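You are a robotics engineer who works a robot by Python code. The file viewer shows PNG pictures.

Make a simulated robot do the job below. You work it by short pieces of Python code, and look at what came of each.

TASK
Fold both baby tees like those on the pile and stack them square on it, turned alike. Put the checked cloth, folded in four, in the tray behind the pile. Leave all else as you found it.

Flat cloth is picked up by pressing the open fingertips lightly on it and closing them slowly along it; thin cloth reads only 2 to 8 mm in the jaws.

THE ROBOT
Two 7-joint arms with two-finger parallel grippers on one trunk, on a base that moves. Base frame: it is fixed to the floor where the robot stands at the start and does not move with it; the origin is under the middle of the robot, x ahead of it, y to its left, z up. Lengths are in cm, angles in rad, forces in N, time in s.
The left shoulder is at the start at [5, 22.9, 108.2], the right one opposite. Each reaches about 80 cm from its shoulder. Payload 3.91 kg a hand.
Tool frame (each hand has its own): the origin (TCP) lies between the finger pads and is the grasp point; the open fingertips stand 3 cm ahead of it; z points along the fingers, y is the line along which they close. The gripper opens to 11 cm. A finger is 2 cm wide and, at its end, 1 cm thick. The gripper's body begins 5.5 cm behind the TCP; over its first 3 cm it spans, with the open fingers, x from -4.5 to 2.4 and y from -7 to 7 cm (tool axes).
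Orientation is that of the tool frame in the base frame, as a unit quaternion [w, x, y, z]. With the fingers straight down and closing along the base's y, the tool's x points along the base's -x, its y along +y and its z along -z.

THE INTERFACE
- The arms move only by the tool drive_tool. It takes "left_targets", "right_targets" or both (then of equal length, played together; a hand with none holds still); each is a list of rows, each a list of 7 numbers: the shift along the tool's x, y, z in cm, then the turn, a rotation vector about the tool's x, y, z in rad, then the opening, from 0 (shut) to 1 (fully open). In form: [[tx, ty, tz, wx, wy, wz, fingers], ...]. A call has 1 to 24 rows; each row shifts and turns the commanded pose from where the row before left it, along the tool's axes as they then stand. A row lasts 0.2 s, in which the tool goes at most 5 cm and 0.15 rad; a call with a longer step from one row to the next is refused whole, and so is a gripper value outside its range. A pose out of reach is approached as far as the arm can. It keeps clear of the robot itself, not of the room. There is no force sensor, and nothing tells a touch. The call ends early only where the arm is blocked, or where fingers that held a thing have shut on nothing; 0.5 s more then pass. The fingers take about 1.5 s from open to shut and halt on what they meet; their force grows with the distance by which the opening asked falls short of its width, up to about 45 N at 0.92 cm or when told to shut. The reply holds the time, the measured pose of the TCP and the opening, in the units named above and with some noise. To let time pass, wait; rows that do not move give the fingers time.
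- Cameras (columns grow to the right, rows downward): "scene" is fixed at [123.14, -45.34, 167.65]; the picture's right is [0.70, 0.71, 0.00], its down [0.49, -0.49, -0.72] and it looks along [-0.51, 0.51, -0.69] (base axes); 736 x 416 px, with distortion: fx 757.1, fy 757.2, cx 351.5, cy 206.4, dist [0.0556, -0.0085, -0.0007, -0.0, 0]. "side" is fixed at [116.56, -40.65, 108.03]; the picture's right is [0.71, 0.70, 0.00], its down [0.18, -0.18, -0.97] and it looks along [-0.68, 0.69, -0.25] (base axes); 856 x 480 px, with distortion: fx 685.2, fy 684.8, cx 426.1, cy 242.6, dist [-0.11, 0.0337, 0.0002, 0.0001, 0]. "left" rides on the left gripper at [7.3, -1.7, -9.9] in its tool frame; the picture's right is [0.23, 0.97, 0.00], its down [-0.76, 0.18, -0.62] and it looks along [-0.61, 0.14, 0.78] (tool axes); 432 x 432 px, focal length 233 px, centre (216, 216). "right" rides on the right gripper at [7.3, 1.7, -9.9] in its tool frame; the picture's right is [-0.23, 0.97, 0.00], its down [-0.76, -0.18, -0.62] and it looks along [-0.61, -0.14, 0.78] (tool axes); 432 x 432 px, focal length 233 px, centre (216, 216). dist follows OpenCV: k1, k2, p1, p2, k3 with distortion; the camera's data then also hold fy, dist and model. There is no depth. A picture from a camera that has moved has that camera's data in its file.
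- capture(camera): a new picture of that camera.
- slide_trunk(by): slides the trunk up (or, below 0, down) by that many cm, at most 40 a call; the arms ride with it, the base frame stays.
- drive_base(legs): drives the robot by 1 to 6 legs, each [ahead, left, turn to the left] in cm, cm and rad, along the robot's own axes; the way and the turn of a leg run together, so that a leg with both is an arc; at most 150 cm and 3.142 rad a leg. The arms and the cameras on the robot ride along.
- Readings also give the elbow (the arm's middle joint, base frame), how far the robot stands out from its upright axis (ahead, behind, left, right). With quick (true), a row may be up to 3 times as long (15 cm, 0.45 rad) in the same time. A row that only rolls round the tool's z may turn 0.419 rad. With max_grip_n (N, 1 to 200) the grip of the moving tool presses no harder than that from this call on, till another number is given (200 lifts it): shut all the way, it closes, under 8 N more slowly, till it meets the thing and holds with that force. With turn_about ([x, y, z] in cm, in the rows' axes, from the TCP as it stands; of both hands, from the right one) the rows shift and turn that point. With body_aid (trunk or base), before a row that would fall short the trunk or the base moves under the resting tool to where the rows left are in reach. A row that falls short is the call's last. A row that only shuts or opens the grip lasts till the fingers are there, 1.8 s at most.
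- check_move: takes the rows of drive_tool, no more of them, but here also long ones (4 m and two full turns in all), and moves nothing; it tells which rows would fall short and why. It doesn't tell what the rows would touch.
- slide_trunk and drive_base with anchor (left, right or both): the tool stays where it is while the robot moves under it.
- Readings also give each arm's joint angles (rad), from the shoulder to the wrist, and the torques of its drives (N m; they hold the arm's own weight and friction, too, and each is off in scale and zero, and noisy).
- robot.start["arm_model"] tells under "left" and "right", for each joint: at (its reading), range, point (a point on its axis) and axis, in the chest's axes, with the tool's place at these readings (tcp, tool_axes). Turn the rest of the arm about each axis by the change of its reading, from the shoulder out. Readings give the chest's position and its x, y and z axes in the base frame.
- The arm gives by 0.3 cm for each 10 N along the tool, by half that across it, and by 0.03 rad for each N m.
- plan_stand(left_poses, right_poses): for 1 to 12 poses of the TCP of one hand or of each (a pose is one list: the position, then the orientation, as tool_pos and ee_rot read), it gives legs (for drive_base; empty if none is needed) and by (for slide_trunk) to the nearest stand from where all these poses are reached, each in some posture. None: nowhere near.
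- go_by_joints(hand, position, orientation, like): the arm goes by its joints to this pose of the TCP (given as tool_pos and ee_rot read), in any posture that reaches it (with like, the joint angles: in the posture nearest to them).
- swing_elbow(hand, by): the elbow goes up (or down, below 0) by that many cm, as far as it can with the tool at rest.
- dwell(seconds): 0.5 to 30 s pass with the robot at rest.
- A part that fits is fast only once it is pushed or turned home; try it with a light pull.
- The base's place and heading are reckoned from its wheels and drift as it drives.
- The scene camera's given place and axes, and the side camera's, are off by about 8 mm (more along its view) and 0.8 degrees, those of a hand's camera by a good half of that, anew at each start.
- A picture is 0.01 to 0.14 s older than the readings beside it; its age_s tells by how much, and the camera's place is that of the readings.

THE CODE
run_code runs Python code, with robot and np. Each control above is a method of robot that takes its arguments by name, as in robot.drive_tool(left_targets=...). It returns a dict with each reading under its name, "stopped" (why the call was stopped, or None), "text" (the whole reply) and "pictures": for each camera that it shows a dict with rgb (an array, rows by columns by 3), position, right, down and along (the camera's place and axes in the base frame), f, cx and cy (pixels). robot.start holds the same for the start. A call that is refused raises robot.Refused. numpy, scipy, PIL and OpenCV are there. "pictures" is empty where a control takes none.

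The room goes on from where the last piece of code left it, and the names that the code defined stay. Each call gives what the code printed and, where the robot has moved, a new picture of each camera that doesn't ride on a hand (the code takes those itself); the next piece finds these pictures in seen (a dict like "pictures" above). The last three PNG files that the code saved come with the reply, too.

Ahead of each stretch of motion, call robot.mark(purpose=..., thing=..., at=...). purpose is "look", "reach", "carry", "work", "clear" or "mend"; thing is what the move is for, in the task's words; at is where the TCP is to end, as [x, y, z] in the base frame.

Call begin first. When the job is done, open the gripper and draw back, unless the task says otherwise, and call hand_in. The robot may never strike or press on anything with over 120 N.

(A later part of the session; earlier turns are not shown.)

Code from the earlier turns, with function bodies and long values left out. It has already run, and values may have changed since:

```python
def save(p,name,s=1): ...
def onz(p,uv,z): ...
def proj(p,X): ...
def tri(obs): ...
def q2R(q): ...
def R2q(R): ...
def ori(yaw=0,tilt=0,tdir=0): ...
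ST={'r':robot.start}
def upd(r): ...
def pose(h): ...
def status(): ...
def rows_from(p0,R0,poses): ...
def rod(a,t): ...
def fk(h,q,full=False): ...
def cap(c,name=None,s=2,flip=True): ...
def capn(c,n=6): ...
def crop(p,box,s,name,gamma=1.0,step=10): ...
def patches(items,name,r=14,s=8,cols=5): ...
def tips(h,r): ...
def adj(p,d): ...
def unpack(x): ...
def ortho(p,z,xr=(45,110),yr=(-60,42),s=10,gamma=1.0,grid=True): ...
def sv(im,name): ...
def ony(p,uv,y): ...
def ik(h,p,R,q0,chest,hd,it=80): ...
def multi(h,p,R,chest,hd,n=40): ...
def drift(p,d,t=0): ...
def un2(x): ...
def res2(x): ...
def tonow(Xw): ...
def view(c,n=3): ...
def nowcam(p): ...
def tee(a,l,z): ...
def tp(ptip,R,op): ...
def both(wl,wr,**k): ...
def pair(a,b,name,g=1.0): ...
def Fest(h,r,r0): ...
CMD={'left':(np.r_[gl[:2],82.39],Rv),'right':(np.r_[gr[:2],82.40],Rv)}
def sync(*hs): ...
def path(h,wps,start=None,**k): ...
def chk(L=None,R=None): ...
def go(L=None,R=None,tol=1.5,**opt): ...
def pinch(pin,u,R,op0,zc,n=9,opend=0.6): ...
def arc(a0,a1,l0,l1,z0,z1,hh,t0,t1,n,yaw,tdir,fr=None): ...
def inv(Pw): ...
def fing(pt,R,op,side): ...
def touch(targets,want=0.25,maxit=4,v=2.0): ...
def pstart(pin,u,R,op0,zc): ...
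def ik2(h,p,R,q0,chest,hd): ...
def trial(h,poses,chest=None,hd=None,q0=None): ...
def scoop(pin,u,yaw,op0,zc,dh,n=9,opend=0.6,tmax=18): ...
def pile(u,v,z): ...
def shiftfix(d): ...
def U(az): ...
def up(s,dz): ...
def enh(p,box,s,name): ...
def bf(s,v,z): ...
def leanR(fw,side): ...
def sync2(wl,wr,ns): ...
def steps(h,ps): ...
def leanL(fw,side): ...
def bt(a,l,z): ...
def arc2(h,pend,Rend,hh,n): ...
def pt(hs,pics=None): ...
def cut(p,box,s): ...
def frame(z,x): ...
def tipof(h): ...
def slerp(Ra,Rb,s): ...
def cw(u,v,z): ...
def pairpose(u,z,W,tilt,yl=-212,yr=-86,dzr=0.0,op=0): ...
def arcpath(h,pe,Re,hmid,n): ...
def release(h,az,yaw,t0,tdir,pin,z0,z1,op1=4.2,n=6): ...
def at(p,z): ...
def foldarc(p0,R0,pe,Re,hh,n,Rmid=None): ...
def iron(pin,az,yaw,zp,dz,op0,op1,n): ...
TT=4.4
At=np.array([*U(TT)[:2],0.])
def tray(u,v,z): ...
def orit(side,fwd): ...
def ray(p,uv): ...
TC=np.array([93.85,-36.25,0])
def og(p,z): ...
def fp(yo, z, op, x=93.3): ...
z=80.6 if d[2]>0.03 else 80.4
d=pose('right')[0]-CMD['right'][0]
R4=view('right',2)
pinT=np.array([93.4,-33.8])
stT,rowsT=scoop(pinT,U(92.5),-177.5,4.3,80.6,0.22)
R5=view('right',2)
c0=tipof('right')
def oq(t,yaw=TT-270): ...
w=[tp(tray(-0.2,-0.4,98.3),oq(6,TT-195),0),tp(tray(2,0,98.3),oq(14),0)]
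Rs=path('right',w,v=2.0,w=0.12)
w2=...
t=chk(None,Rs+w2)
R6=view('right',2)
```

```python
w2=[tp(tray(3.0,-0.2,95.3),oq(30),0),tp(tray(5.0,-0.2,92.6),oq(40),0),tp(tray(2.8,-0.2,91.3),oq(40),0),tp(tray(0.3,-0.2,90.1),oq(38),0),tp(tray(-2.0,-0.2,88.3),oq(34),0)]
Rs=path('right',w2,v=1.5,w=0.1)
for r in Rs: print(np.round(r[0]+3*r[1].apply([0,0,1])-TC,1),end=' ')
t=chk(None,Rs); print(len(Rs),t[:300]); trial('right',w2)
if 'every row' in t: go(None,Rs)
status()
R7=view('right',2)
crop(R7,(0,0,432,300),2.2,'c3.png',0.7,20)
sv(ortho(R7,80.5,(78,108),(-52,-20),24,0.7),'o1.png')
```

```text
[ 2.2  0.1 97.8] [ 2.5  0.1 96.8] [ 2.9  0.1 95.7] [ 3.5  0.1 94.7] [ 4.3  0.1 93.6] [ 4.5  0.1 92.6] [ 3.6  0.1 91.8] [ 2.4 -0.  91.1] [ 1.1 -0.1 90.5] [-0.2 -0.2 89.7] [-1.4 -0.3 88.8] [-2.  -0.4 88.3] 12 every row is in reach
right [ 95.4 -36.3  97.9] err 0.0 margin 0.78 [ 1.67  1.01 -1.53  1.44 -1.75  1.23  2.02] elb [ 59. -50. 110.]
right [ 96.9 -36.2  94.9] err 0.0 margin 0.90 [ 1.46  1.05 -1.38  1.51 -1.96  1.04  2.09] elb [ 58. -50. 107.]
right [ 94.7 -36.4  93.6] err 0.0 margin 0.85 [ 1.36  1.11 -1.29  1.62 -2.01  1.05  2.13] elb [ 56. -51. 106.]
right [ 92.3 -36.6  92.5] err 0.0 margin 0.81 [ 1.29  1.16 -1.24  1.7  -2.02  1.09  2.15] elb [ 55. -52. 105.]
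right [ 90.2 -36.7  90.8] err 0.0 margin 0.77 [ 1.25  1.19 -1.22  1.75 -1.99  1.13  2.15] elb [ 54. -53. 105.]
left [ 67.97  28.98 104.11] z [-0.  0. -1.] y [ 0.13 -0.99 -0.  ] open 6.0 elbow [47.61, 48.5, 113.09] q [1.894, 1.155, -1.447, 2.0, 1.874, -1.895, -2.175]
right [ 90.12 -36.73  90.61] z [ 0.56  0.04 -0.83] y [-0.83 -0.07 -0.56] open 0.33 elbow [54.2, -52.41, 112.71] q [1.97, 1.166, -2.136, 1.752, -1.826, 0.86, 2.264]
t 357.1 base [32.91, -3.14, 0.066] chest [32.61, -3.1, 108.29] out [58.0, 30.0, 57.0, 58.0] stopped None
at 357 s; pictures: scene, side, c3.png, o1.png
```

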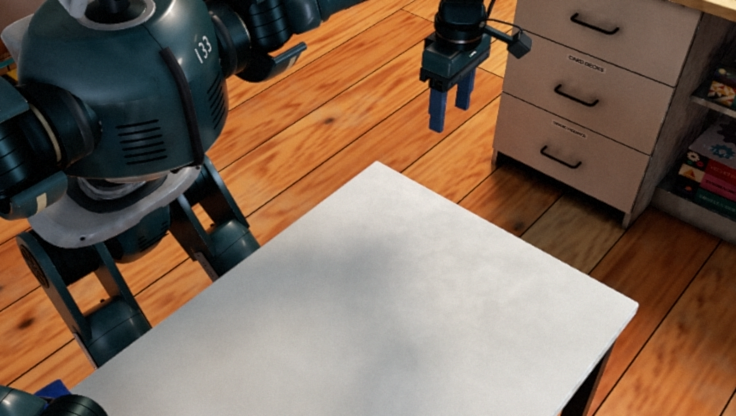

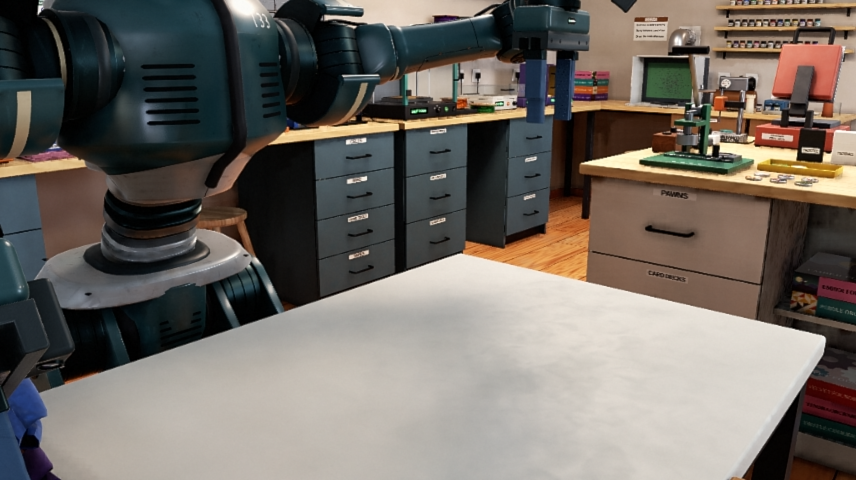

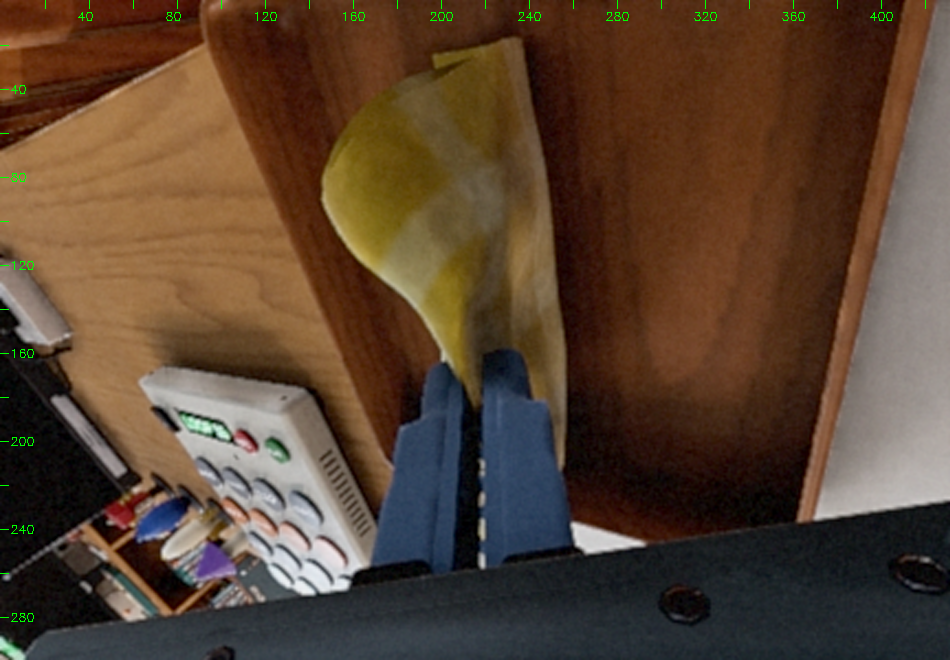

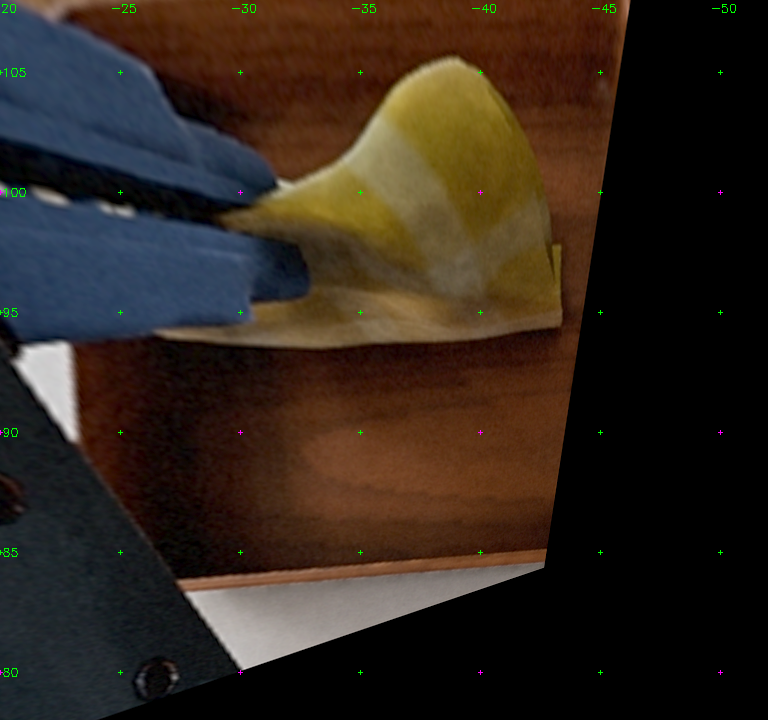

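```python
w2=[tp(tray(-1.5,-0.1,86.3),oq(35),0),tp(tray(-2.0,0,84.2),oq(34),0),tp(tray(-2.9,0,82.9),oq(31),0)]
Rs=path('right',w2,v=1.0,w=0.1)
t=chk(None,Rs); print(len(Rs),t[:300])
if 'every row' in t: go(None,Rs)
status()
R7=view('right',2)
crop(R7,(0,0,432,300),2.2,'c3.png',0.7,20)
sv(ortho(R7,80.7,(78,108),(-52,-20),24,0.7),'o1.png')
```

```text
7 every row is in reach
left [ 67.98  28.98 104.11] z [-0.  0. -1.] y [ 0.13 -0.99 -0.  ] open 6.0 elbow [47.5, 48.48, 113.1] q [1.892, 1.155, -1.447, 2.0, 1.874, -1.894, -2.175]
right [ 89.42 -36.6   85.38] z [ 0.52  0.05 -0.86] y [-0.85 -0.07 -0.52] open 0.33 elbow [55.11, -52.2, 110.9] q [1.824, 1.152, -2.108, 1.728, -1.878, 0.803, 2.292]
t 358.8 base [32.91, -3.14, 0.066] chest [32.62, -3.09, 108.32] out [57.0, 30.0, 57.0, 57.0] stopped None
at 359 s; pictures: scene, side, c3.png, o1.png
```

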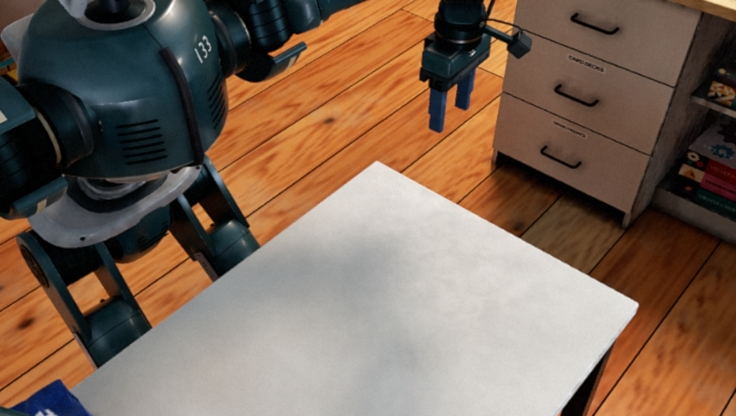

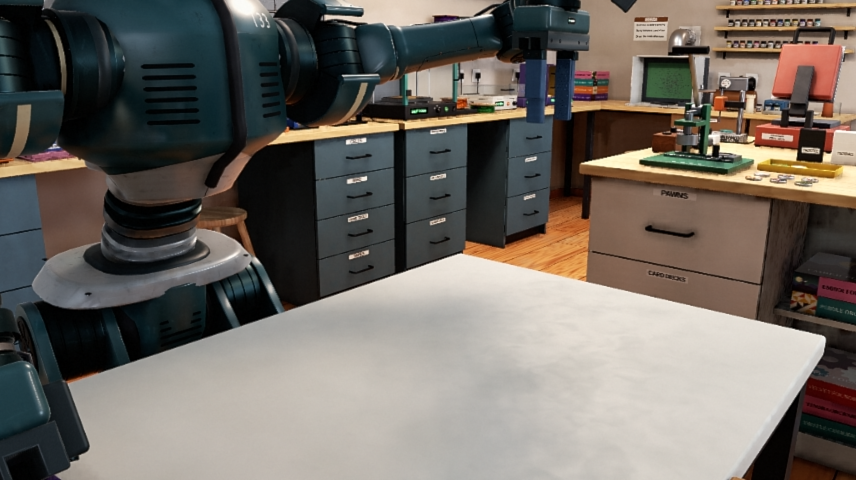

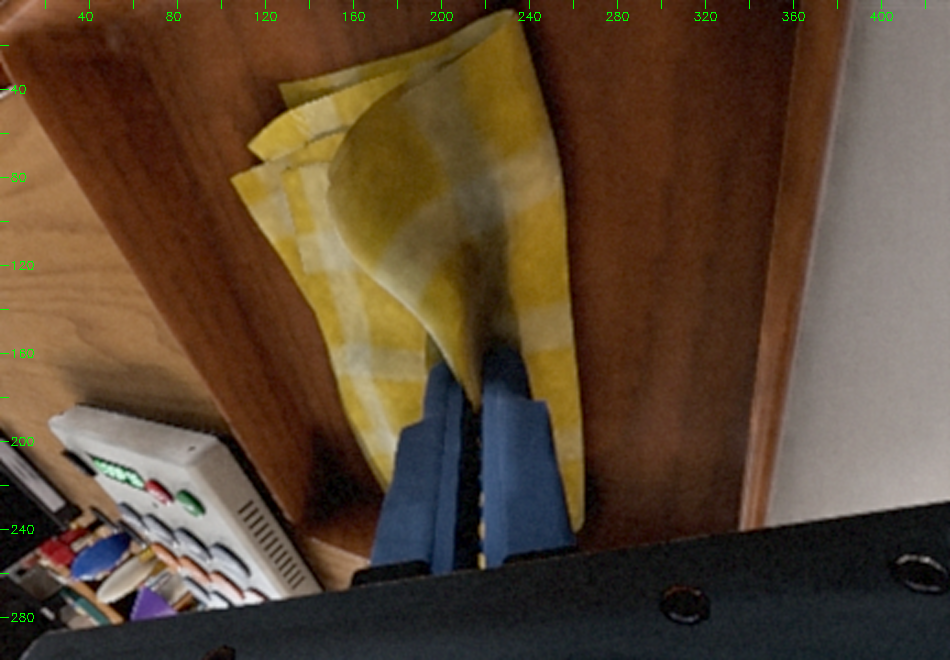

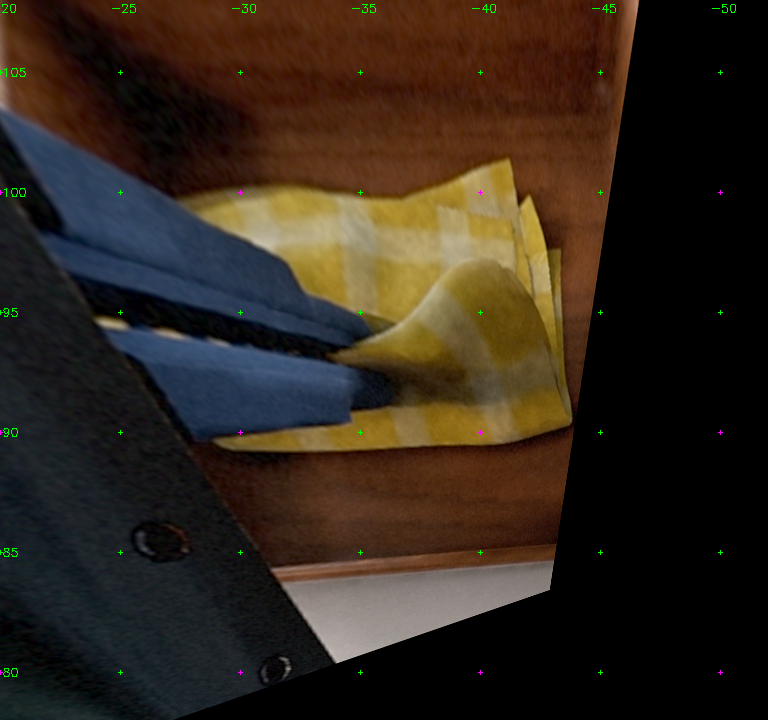

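```python
w2=[tp(tray(-4.6,0,83.0),oq(26),0),tp(tray(-5.8,0,82.4),oq(20),0)]
Rs=path('right',w2,v=1.0,w=0.1)
pin0=tray(-6.4,0,0)[:2]
Rr=[]
for k in range(1,7):
    s=k/6; op=0.3+5.0*s; tl=20*(1-s)**1.3; R_=oq(tl); y=R_.apply([0,1,0])
    if y@At<0: y=-y
    Rr.append(tp(np.array([pin0[0],pin0[1],82.2])+y*(op/2+0.5),R_,op))
t=chk(None,Rs+Rr); print(len(Rs),t[:300],steps('right',Rs+Rr))
if 'every row' in t:
    go(None,Rs)
    R8=view('right',1); crop(R8,(0,0,432,300),2.2,'c2.png',0.7,20)
    go(None,Rr)
status()
R7=view('right',2)
crop(R7,(0,0,432,300),2.2,'c3.png',0.7,20)
sv(ortho(R7,80.9,(78,108),(-52,-20),24,0.7),'o1.png')
```

```text
4 every row is in reach (np.float64(0.84), np.float64(0.075))
left [ 67.96  28.97 104.12] z [-0.  0. -1.] y [ 0.13 -0.99 -0.  ] open 6.0 elbow [47.5, 48.48, 113.1] q [1.892, 1.155, -1.447, 2.0, 1.874, -1.894, -2.175]
right [ 90.64 -36.46  85.11] z [ 0.  0. -1.] y [-1.   -0.08 -0.  ] open 5.34 elbow [62.91, -45.49, 111.4] q [1.749, 0.82, -2.039, 1.192, -1.326, 1.307, 1.869]
t 362.0 base [32.91, -3.14, 0.066] chest [32.6, -3.1, 108.32] out [61.0, 30.0, 57.0, 51.0] stopped None
at 362 s; pictures: scene, side, c2.png, c3.png, o1.png
```

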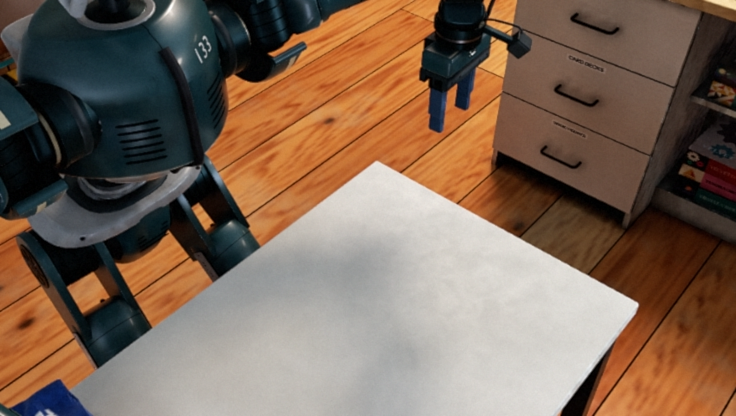

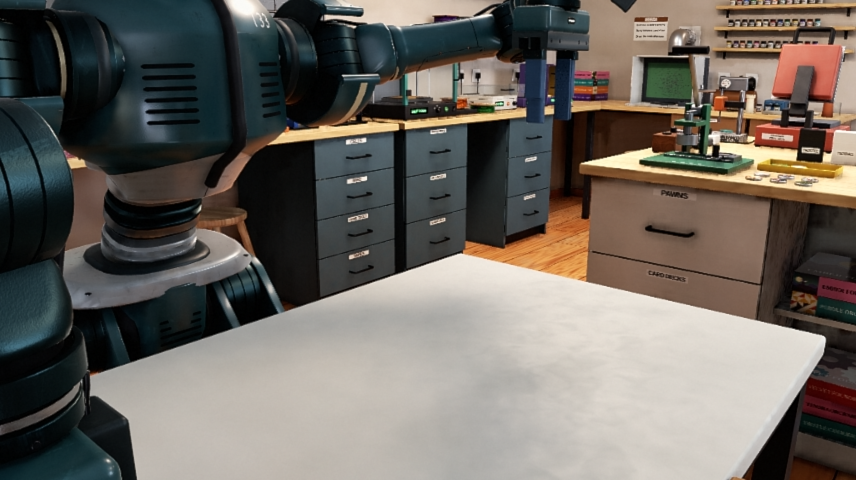

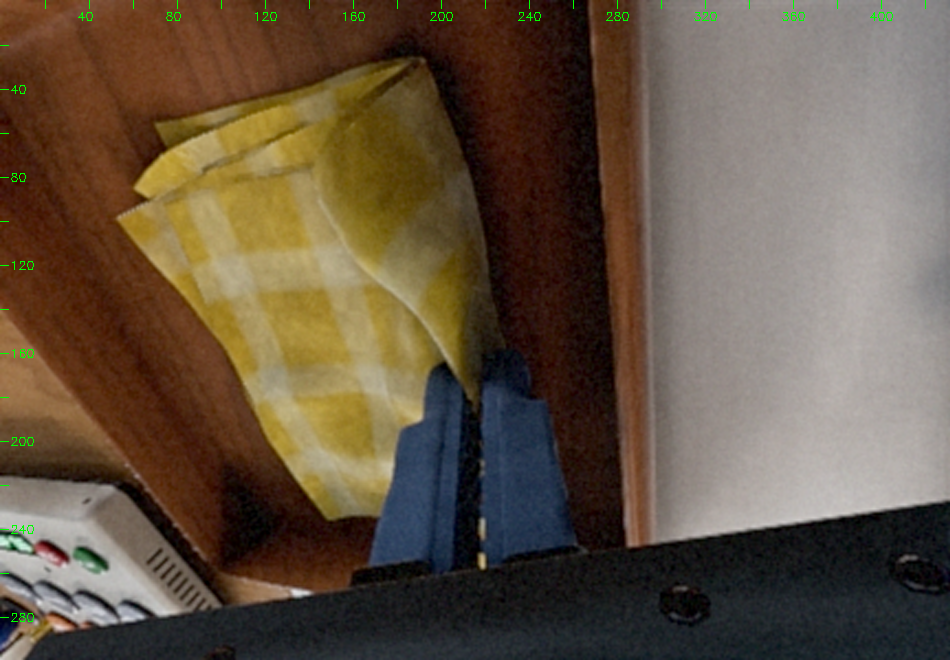

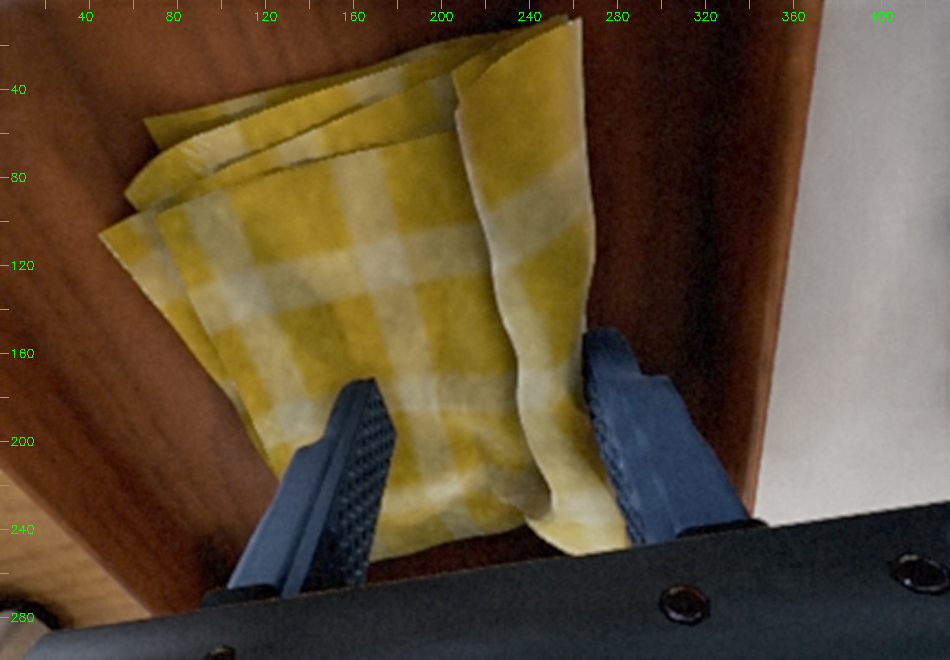

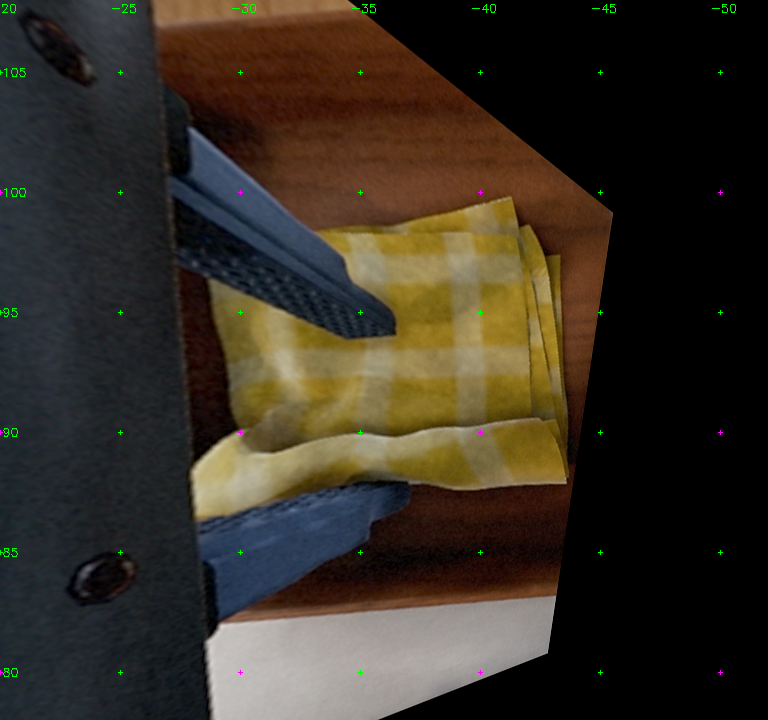

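```python
Rq=oq(0)
def fq(un,uf,z,v=0.0): return tp(tray((un+uf)/2,v,z),Rq,uf-un-1.0)
Rs=[fq(-6.7,0.1,81.5),fq(-6.8,0.1,80.9),fq(-6.8,0.1,80.62)]+[fq(-6.8+d,0.1+d,80.62) for d in (0.3,0.9,1.6,2.2,2.6)]
Rs2=path('right',[fq(-4.2,2.7,85.2),fq(1.3,3.2,85.4),fq(1.4,3.3,83.5)],start=Rs[-1][:2],g0=Rs[-1][2],v=1.3)
I=iron(tray(3.3,0,0)[:2],TT+180,TT-270,80.65,0.25,0.9,8.8,12)
t=chk(None,Rs+Rs2); print(len(Rs),len(Rs2),t[:300])
print(chk(None,[Rs2[-1]]+I)[:300])
if 'every row' in t:
    go(None,Rs); print(pose('right')[0]-CMD['right'][0])
    go(None,Rs2)
status()
R7=view('right',2)
crop(R7,(0,0,432,300),2.2,'c3.png',0.7,20)
sv(ortho(R7,81.3,(78,108),(-52,-20),24,0.7),'o1.png')
```

```text
8 9 every row is in reach
every row is in reach
[-0.04  0.1   0.01]
left [ 67.98  28.98 104.11] z [-0.  0. -1.] y [ 0.13 -0.99 -0.  ] open 6.0 elbow [47.6, 48.51, 113.1] q [1.894, 1.155, -1.447, 2.0, 1.874, -1.895, -2.175]
right [ 96.21 -35.98  86.39] z [ 0.  0. -1.] y [-1.   -0.08 -0.  ] open 0.96 elbow [66.79, -39.79, 110.5] q [1.684, 0.602, -2.012, 0.777, -1.23, 1.377, 1.679]
t 366.0 base [32.91, -3.14, 0.066] chest [32.62, -3.1, 108.3] out [67.0, 30.0, 57.0, 48.0] stopped None
at 366 s; pictures: scene, side, c3.png, o1.png
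```

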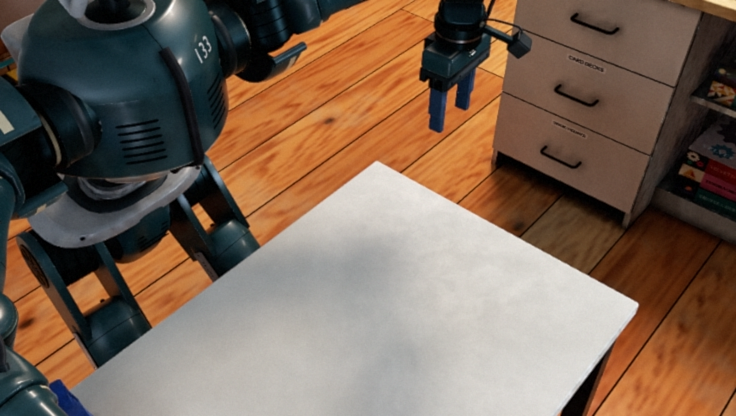

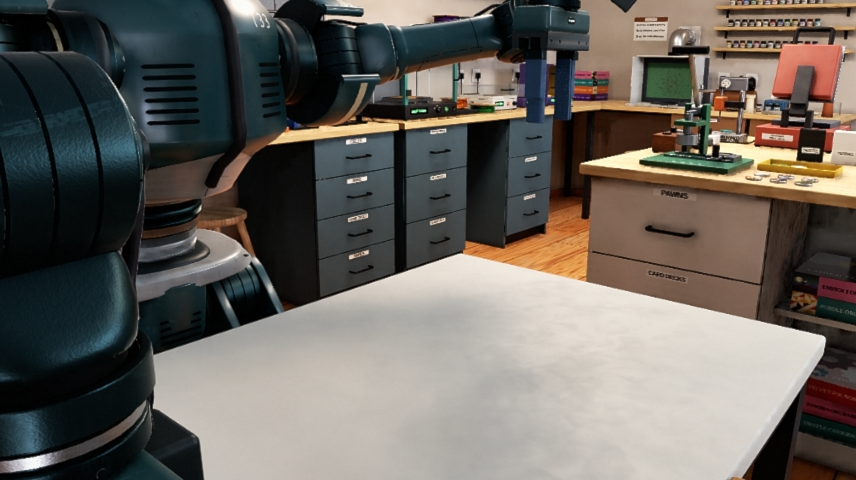

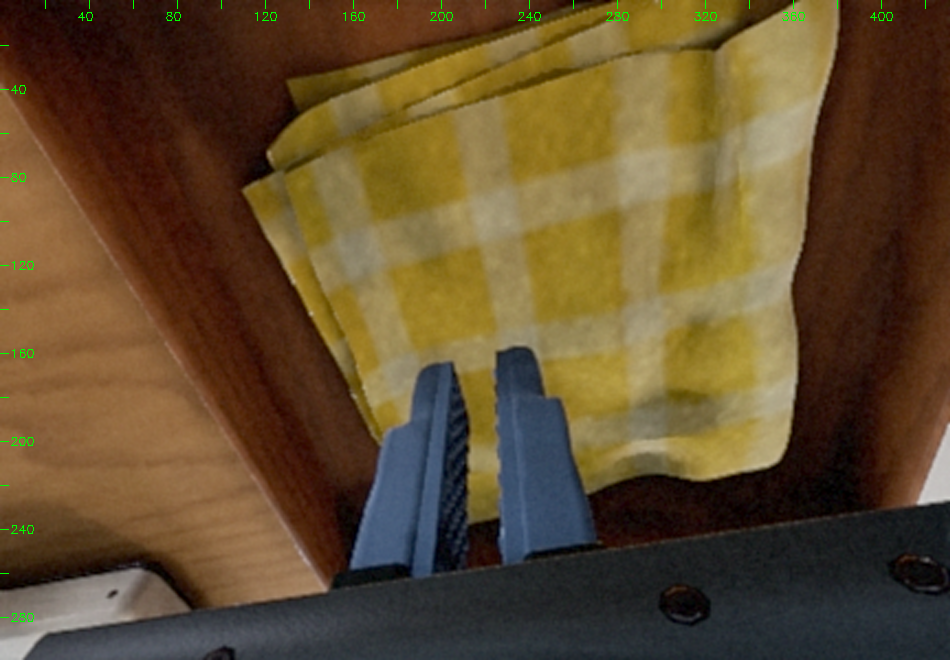

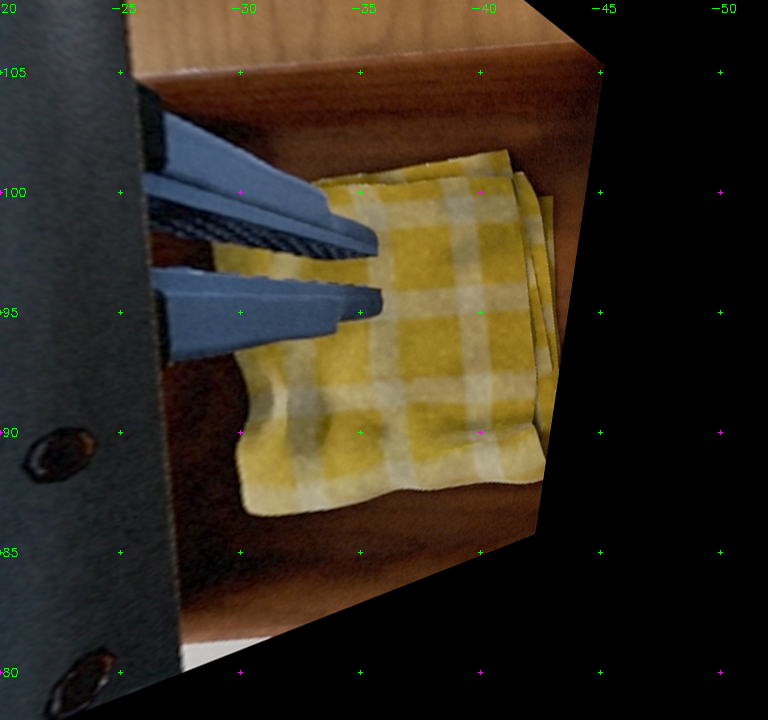

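```python
I=iron(tray(3.3,0,0)[:2],TT+180,TT-270,80.6,0.3,0.9,8.6,12)
Rs=path('right',[up(I[0],0.6)],v=1.2)+I
go(None,Rs)
print(pose('right')[0]-CMD['right'][0])
R8=view('right',1); crop(R8,(0,0,432,300),2.2,'c2.png',0.7,20)
c0=tipof('right')
pe=tp(tray(-1,4,97),oq(4),8)
robot.mark(purpose='clear',thing='checked cloth',at=[round(float(x),1) for x in pe[0]])
Rs=path('right',[tp(at(c0,85.5),oq(0),8.6),pe],v=2.4)
t=chk(None,Rs); print(t[:100])
if 'every row' in t: go(None,Rs)
status()
R9=view('right',3)
crop(R9,(60,0,380,240),2.9,'c3.png',0.7,20)
sv(ortho(R9,81.2,(78,108),(-50,-20),26,0.7),'o1.png')
```

```text
[0.02 0.05 0.03]
every row is in reach
left [ 67.98  28.98 104.12] z [-0.  0. -1.] y [ 0.13 -0.99 -0.  ] open 6.0 elbow [47.6, 48.51, 113.1] q [1.894, 1.155, -1.447, 2.0, 1.874, -1.895, -2.175]
right [ 92.29 -32.3   99.99] z [ 0.07  0.01 -1.  ] y [-0.99 -0.08 -0.07] open 8.07 elbow [62.91, -43.32, 117.61] q [1.998, 0.731, -1.984, 1.161, -1.262, 1.525, 1.929]
t 372.0 base [32.91, -3.14, 0.066] chest [32.62, -3.1, 108.27] out [63.0, 30.0, 57.0, 49.0] stopped None
at 372 s; pictures: scene, side, c2.png, c3.png, o1.png
```

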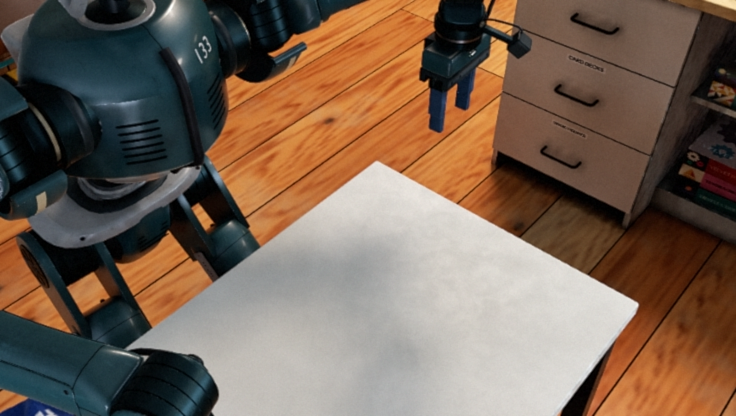

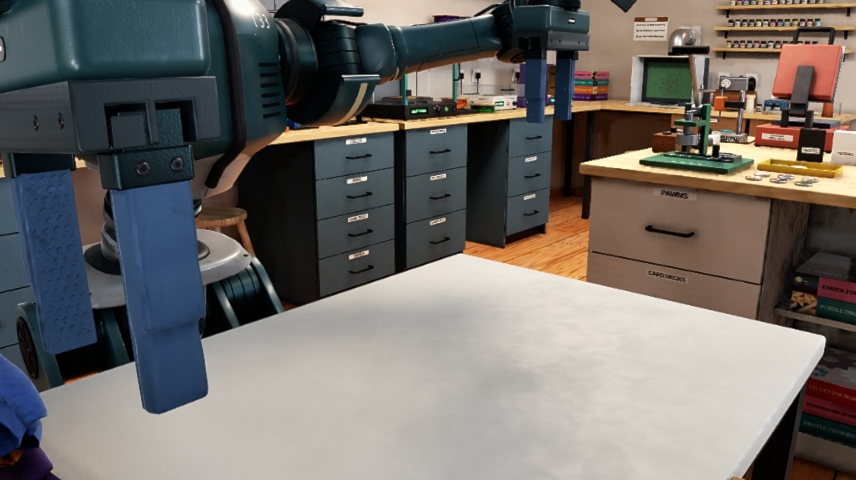

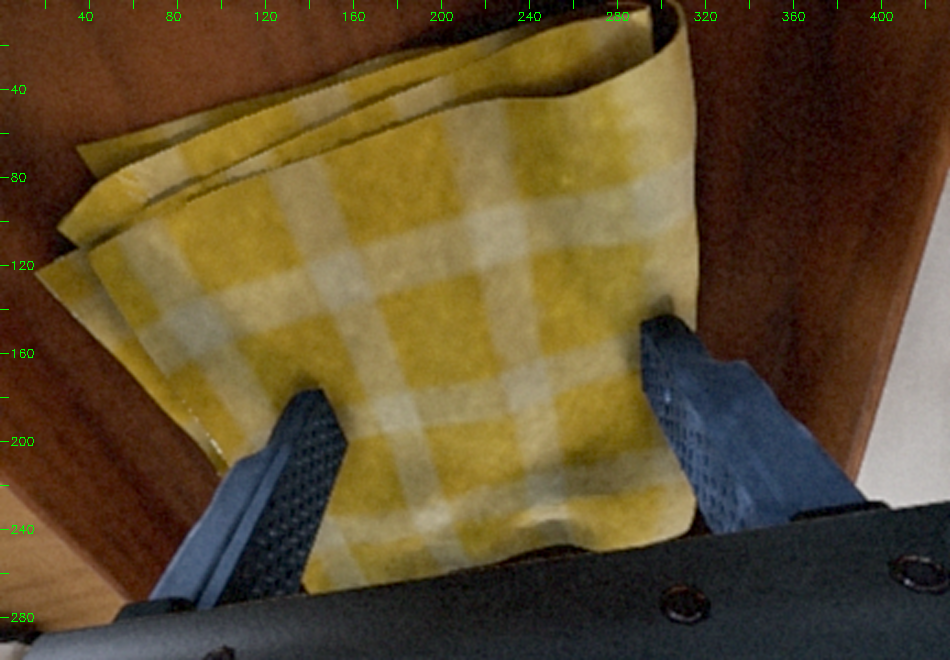

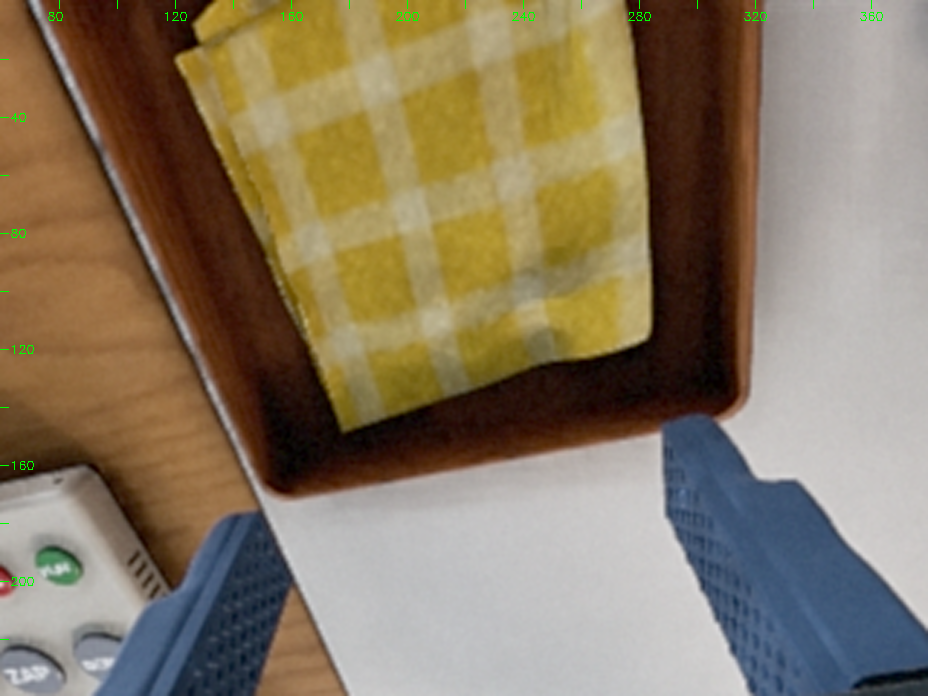

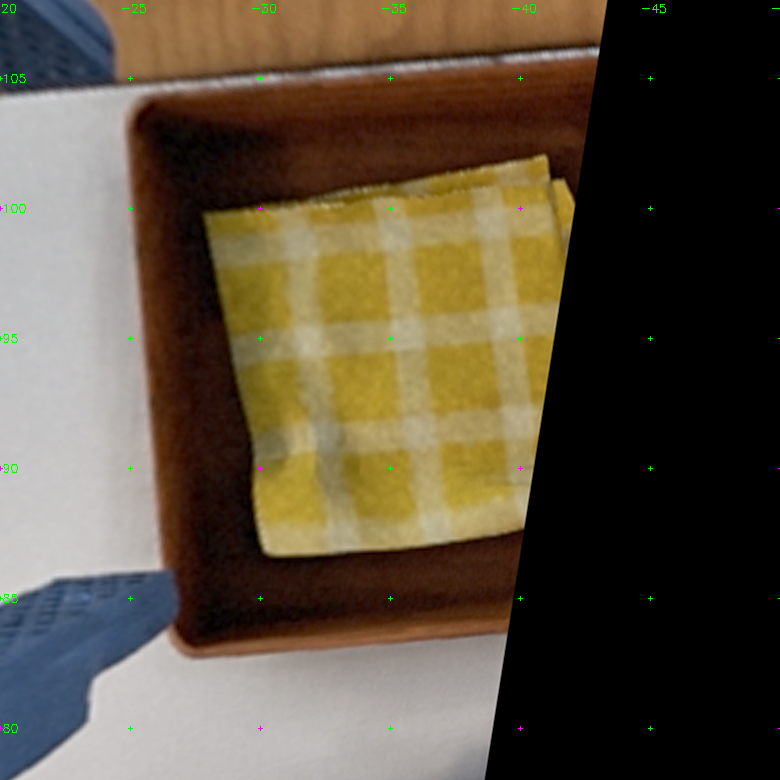

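```python
pe=tp(pile(-1,-1.5,106),oq(4),8)
robot.mark(purpose='clear',thing='checked cloth',at=[round(float(x),1) for x in pe[0]])
Rs=path('right',[tp(np.array([84,-35,103.]),oq(6),8),pe],v=3.2)
t=chk(None,Rs); print(t[:200])
if 'every row' in t: go(None,Rs)
status()
R10=view('right',4); S=view('side',3); C=view('scene',3)
crop(R10,(0,0,432,260),2.3,'c3.png',0.7,20)
sv(ortho(R10,89,(52,85),(-52,-22),24,0.7),'o1.png')
print(R10['position'])
```

```text
every row is in reach
left [ 67.97  28.97 104.11] z [-0.  0. -1.] y [ 0.13 -0.99 -0.  ] open 6.0 elbow [47.5, 48.51, 113.09] q [1.892, 1.157, -1.447, 2.002, 1.873, -1.894, -2.175]
right [ 66.05 -40.8  108.82] z [ 0.07  0.01 -1.  ] y [-0.99 -0.08 -0.08] open 8.07 elbow [43.51, -56.11, 112.61] q [2.958, 1.47, -2.325, 2.033, -1.203, 2.012, 2.159]
t 374.8 base [32.91, -3.14, 0.066] chest [32.62, -3.11, 108.33] out [47.0, 30.0, 57.0, 60.0] stopped None
[ 64.54 -47.57 118.13]
at 375 s; pictures: scene, side, c3.png, o1.png
```

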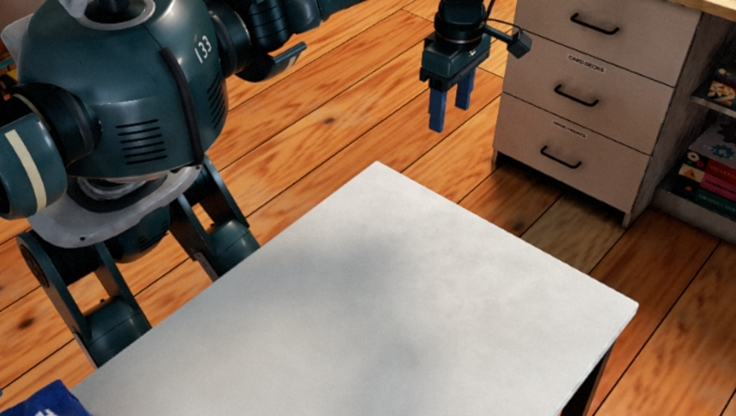

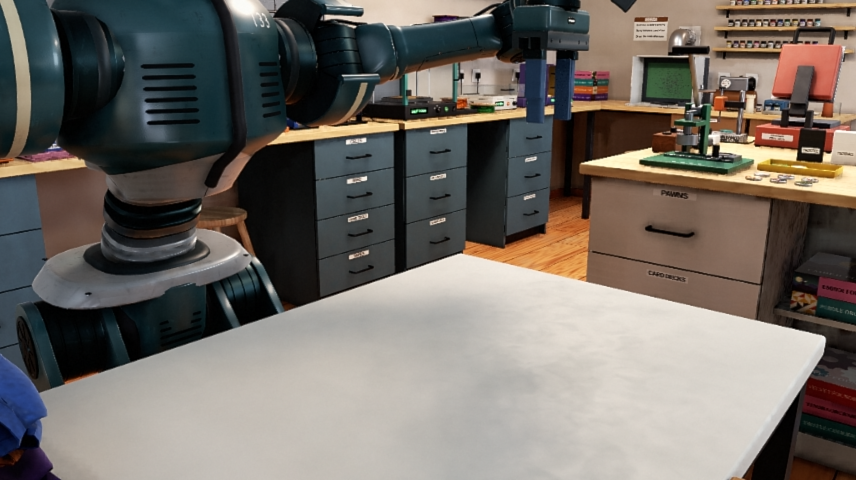

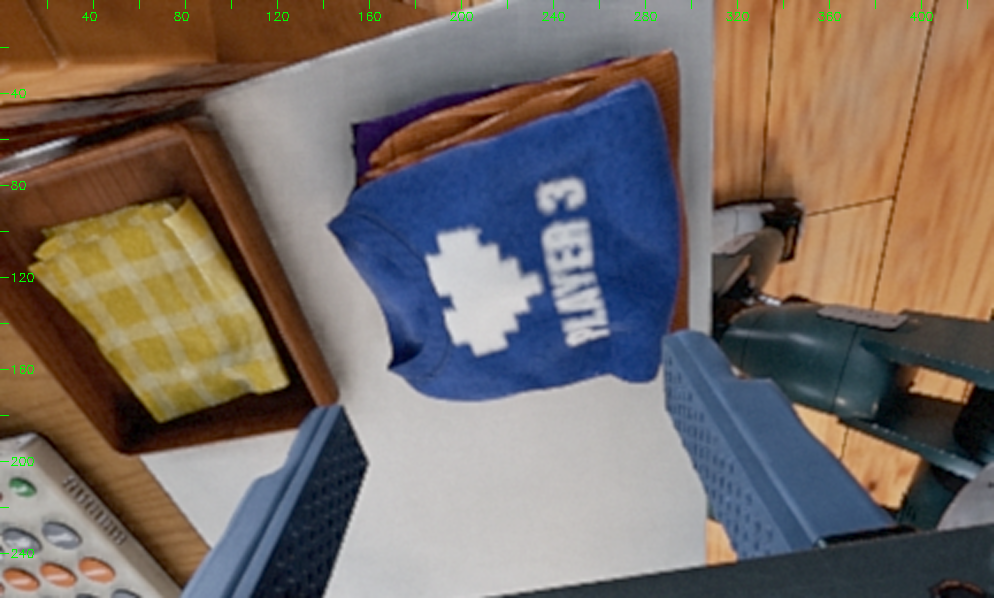

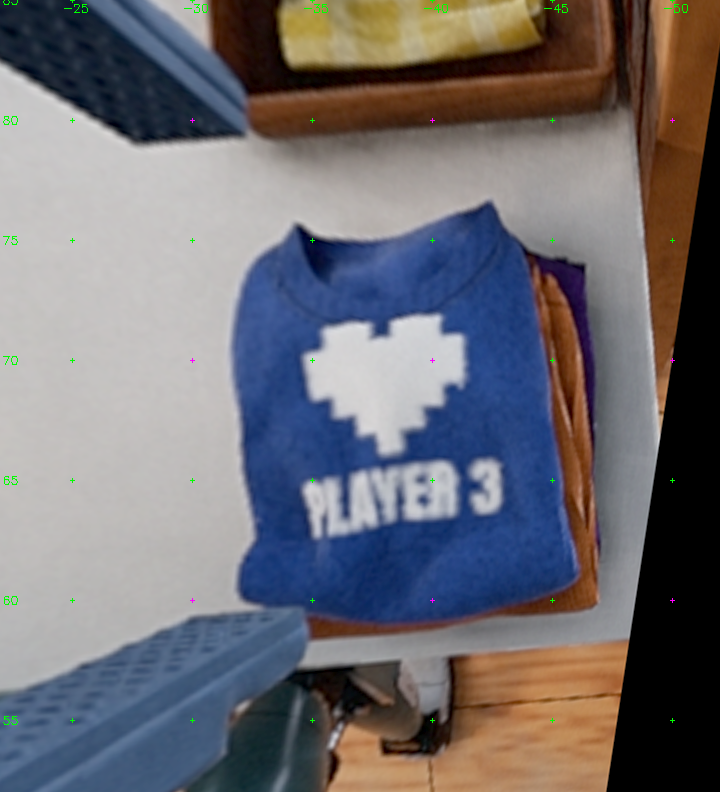

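Request:
hand_in()

```text
Handed in.
```

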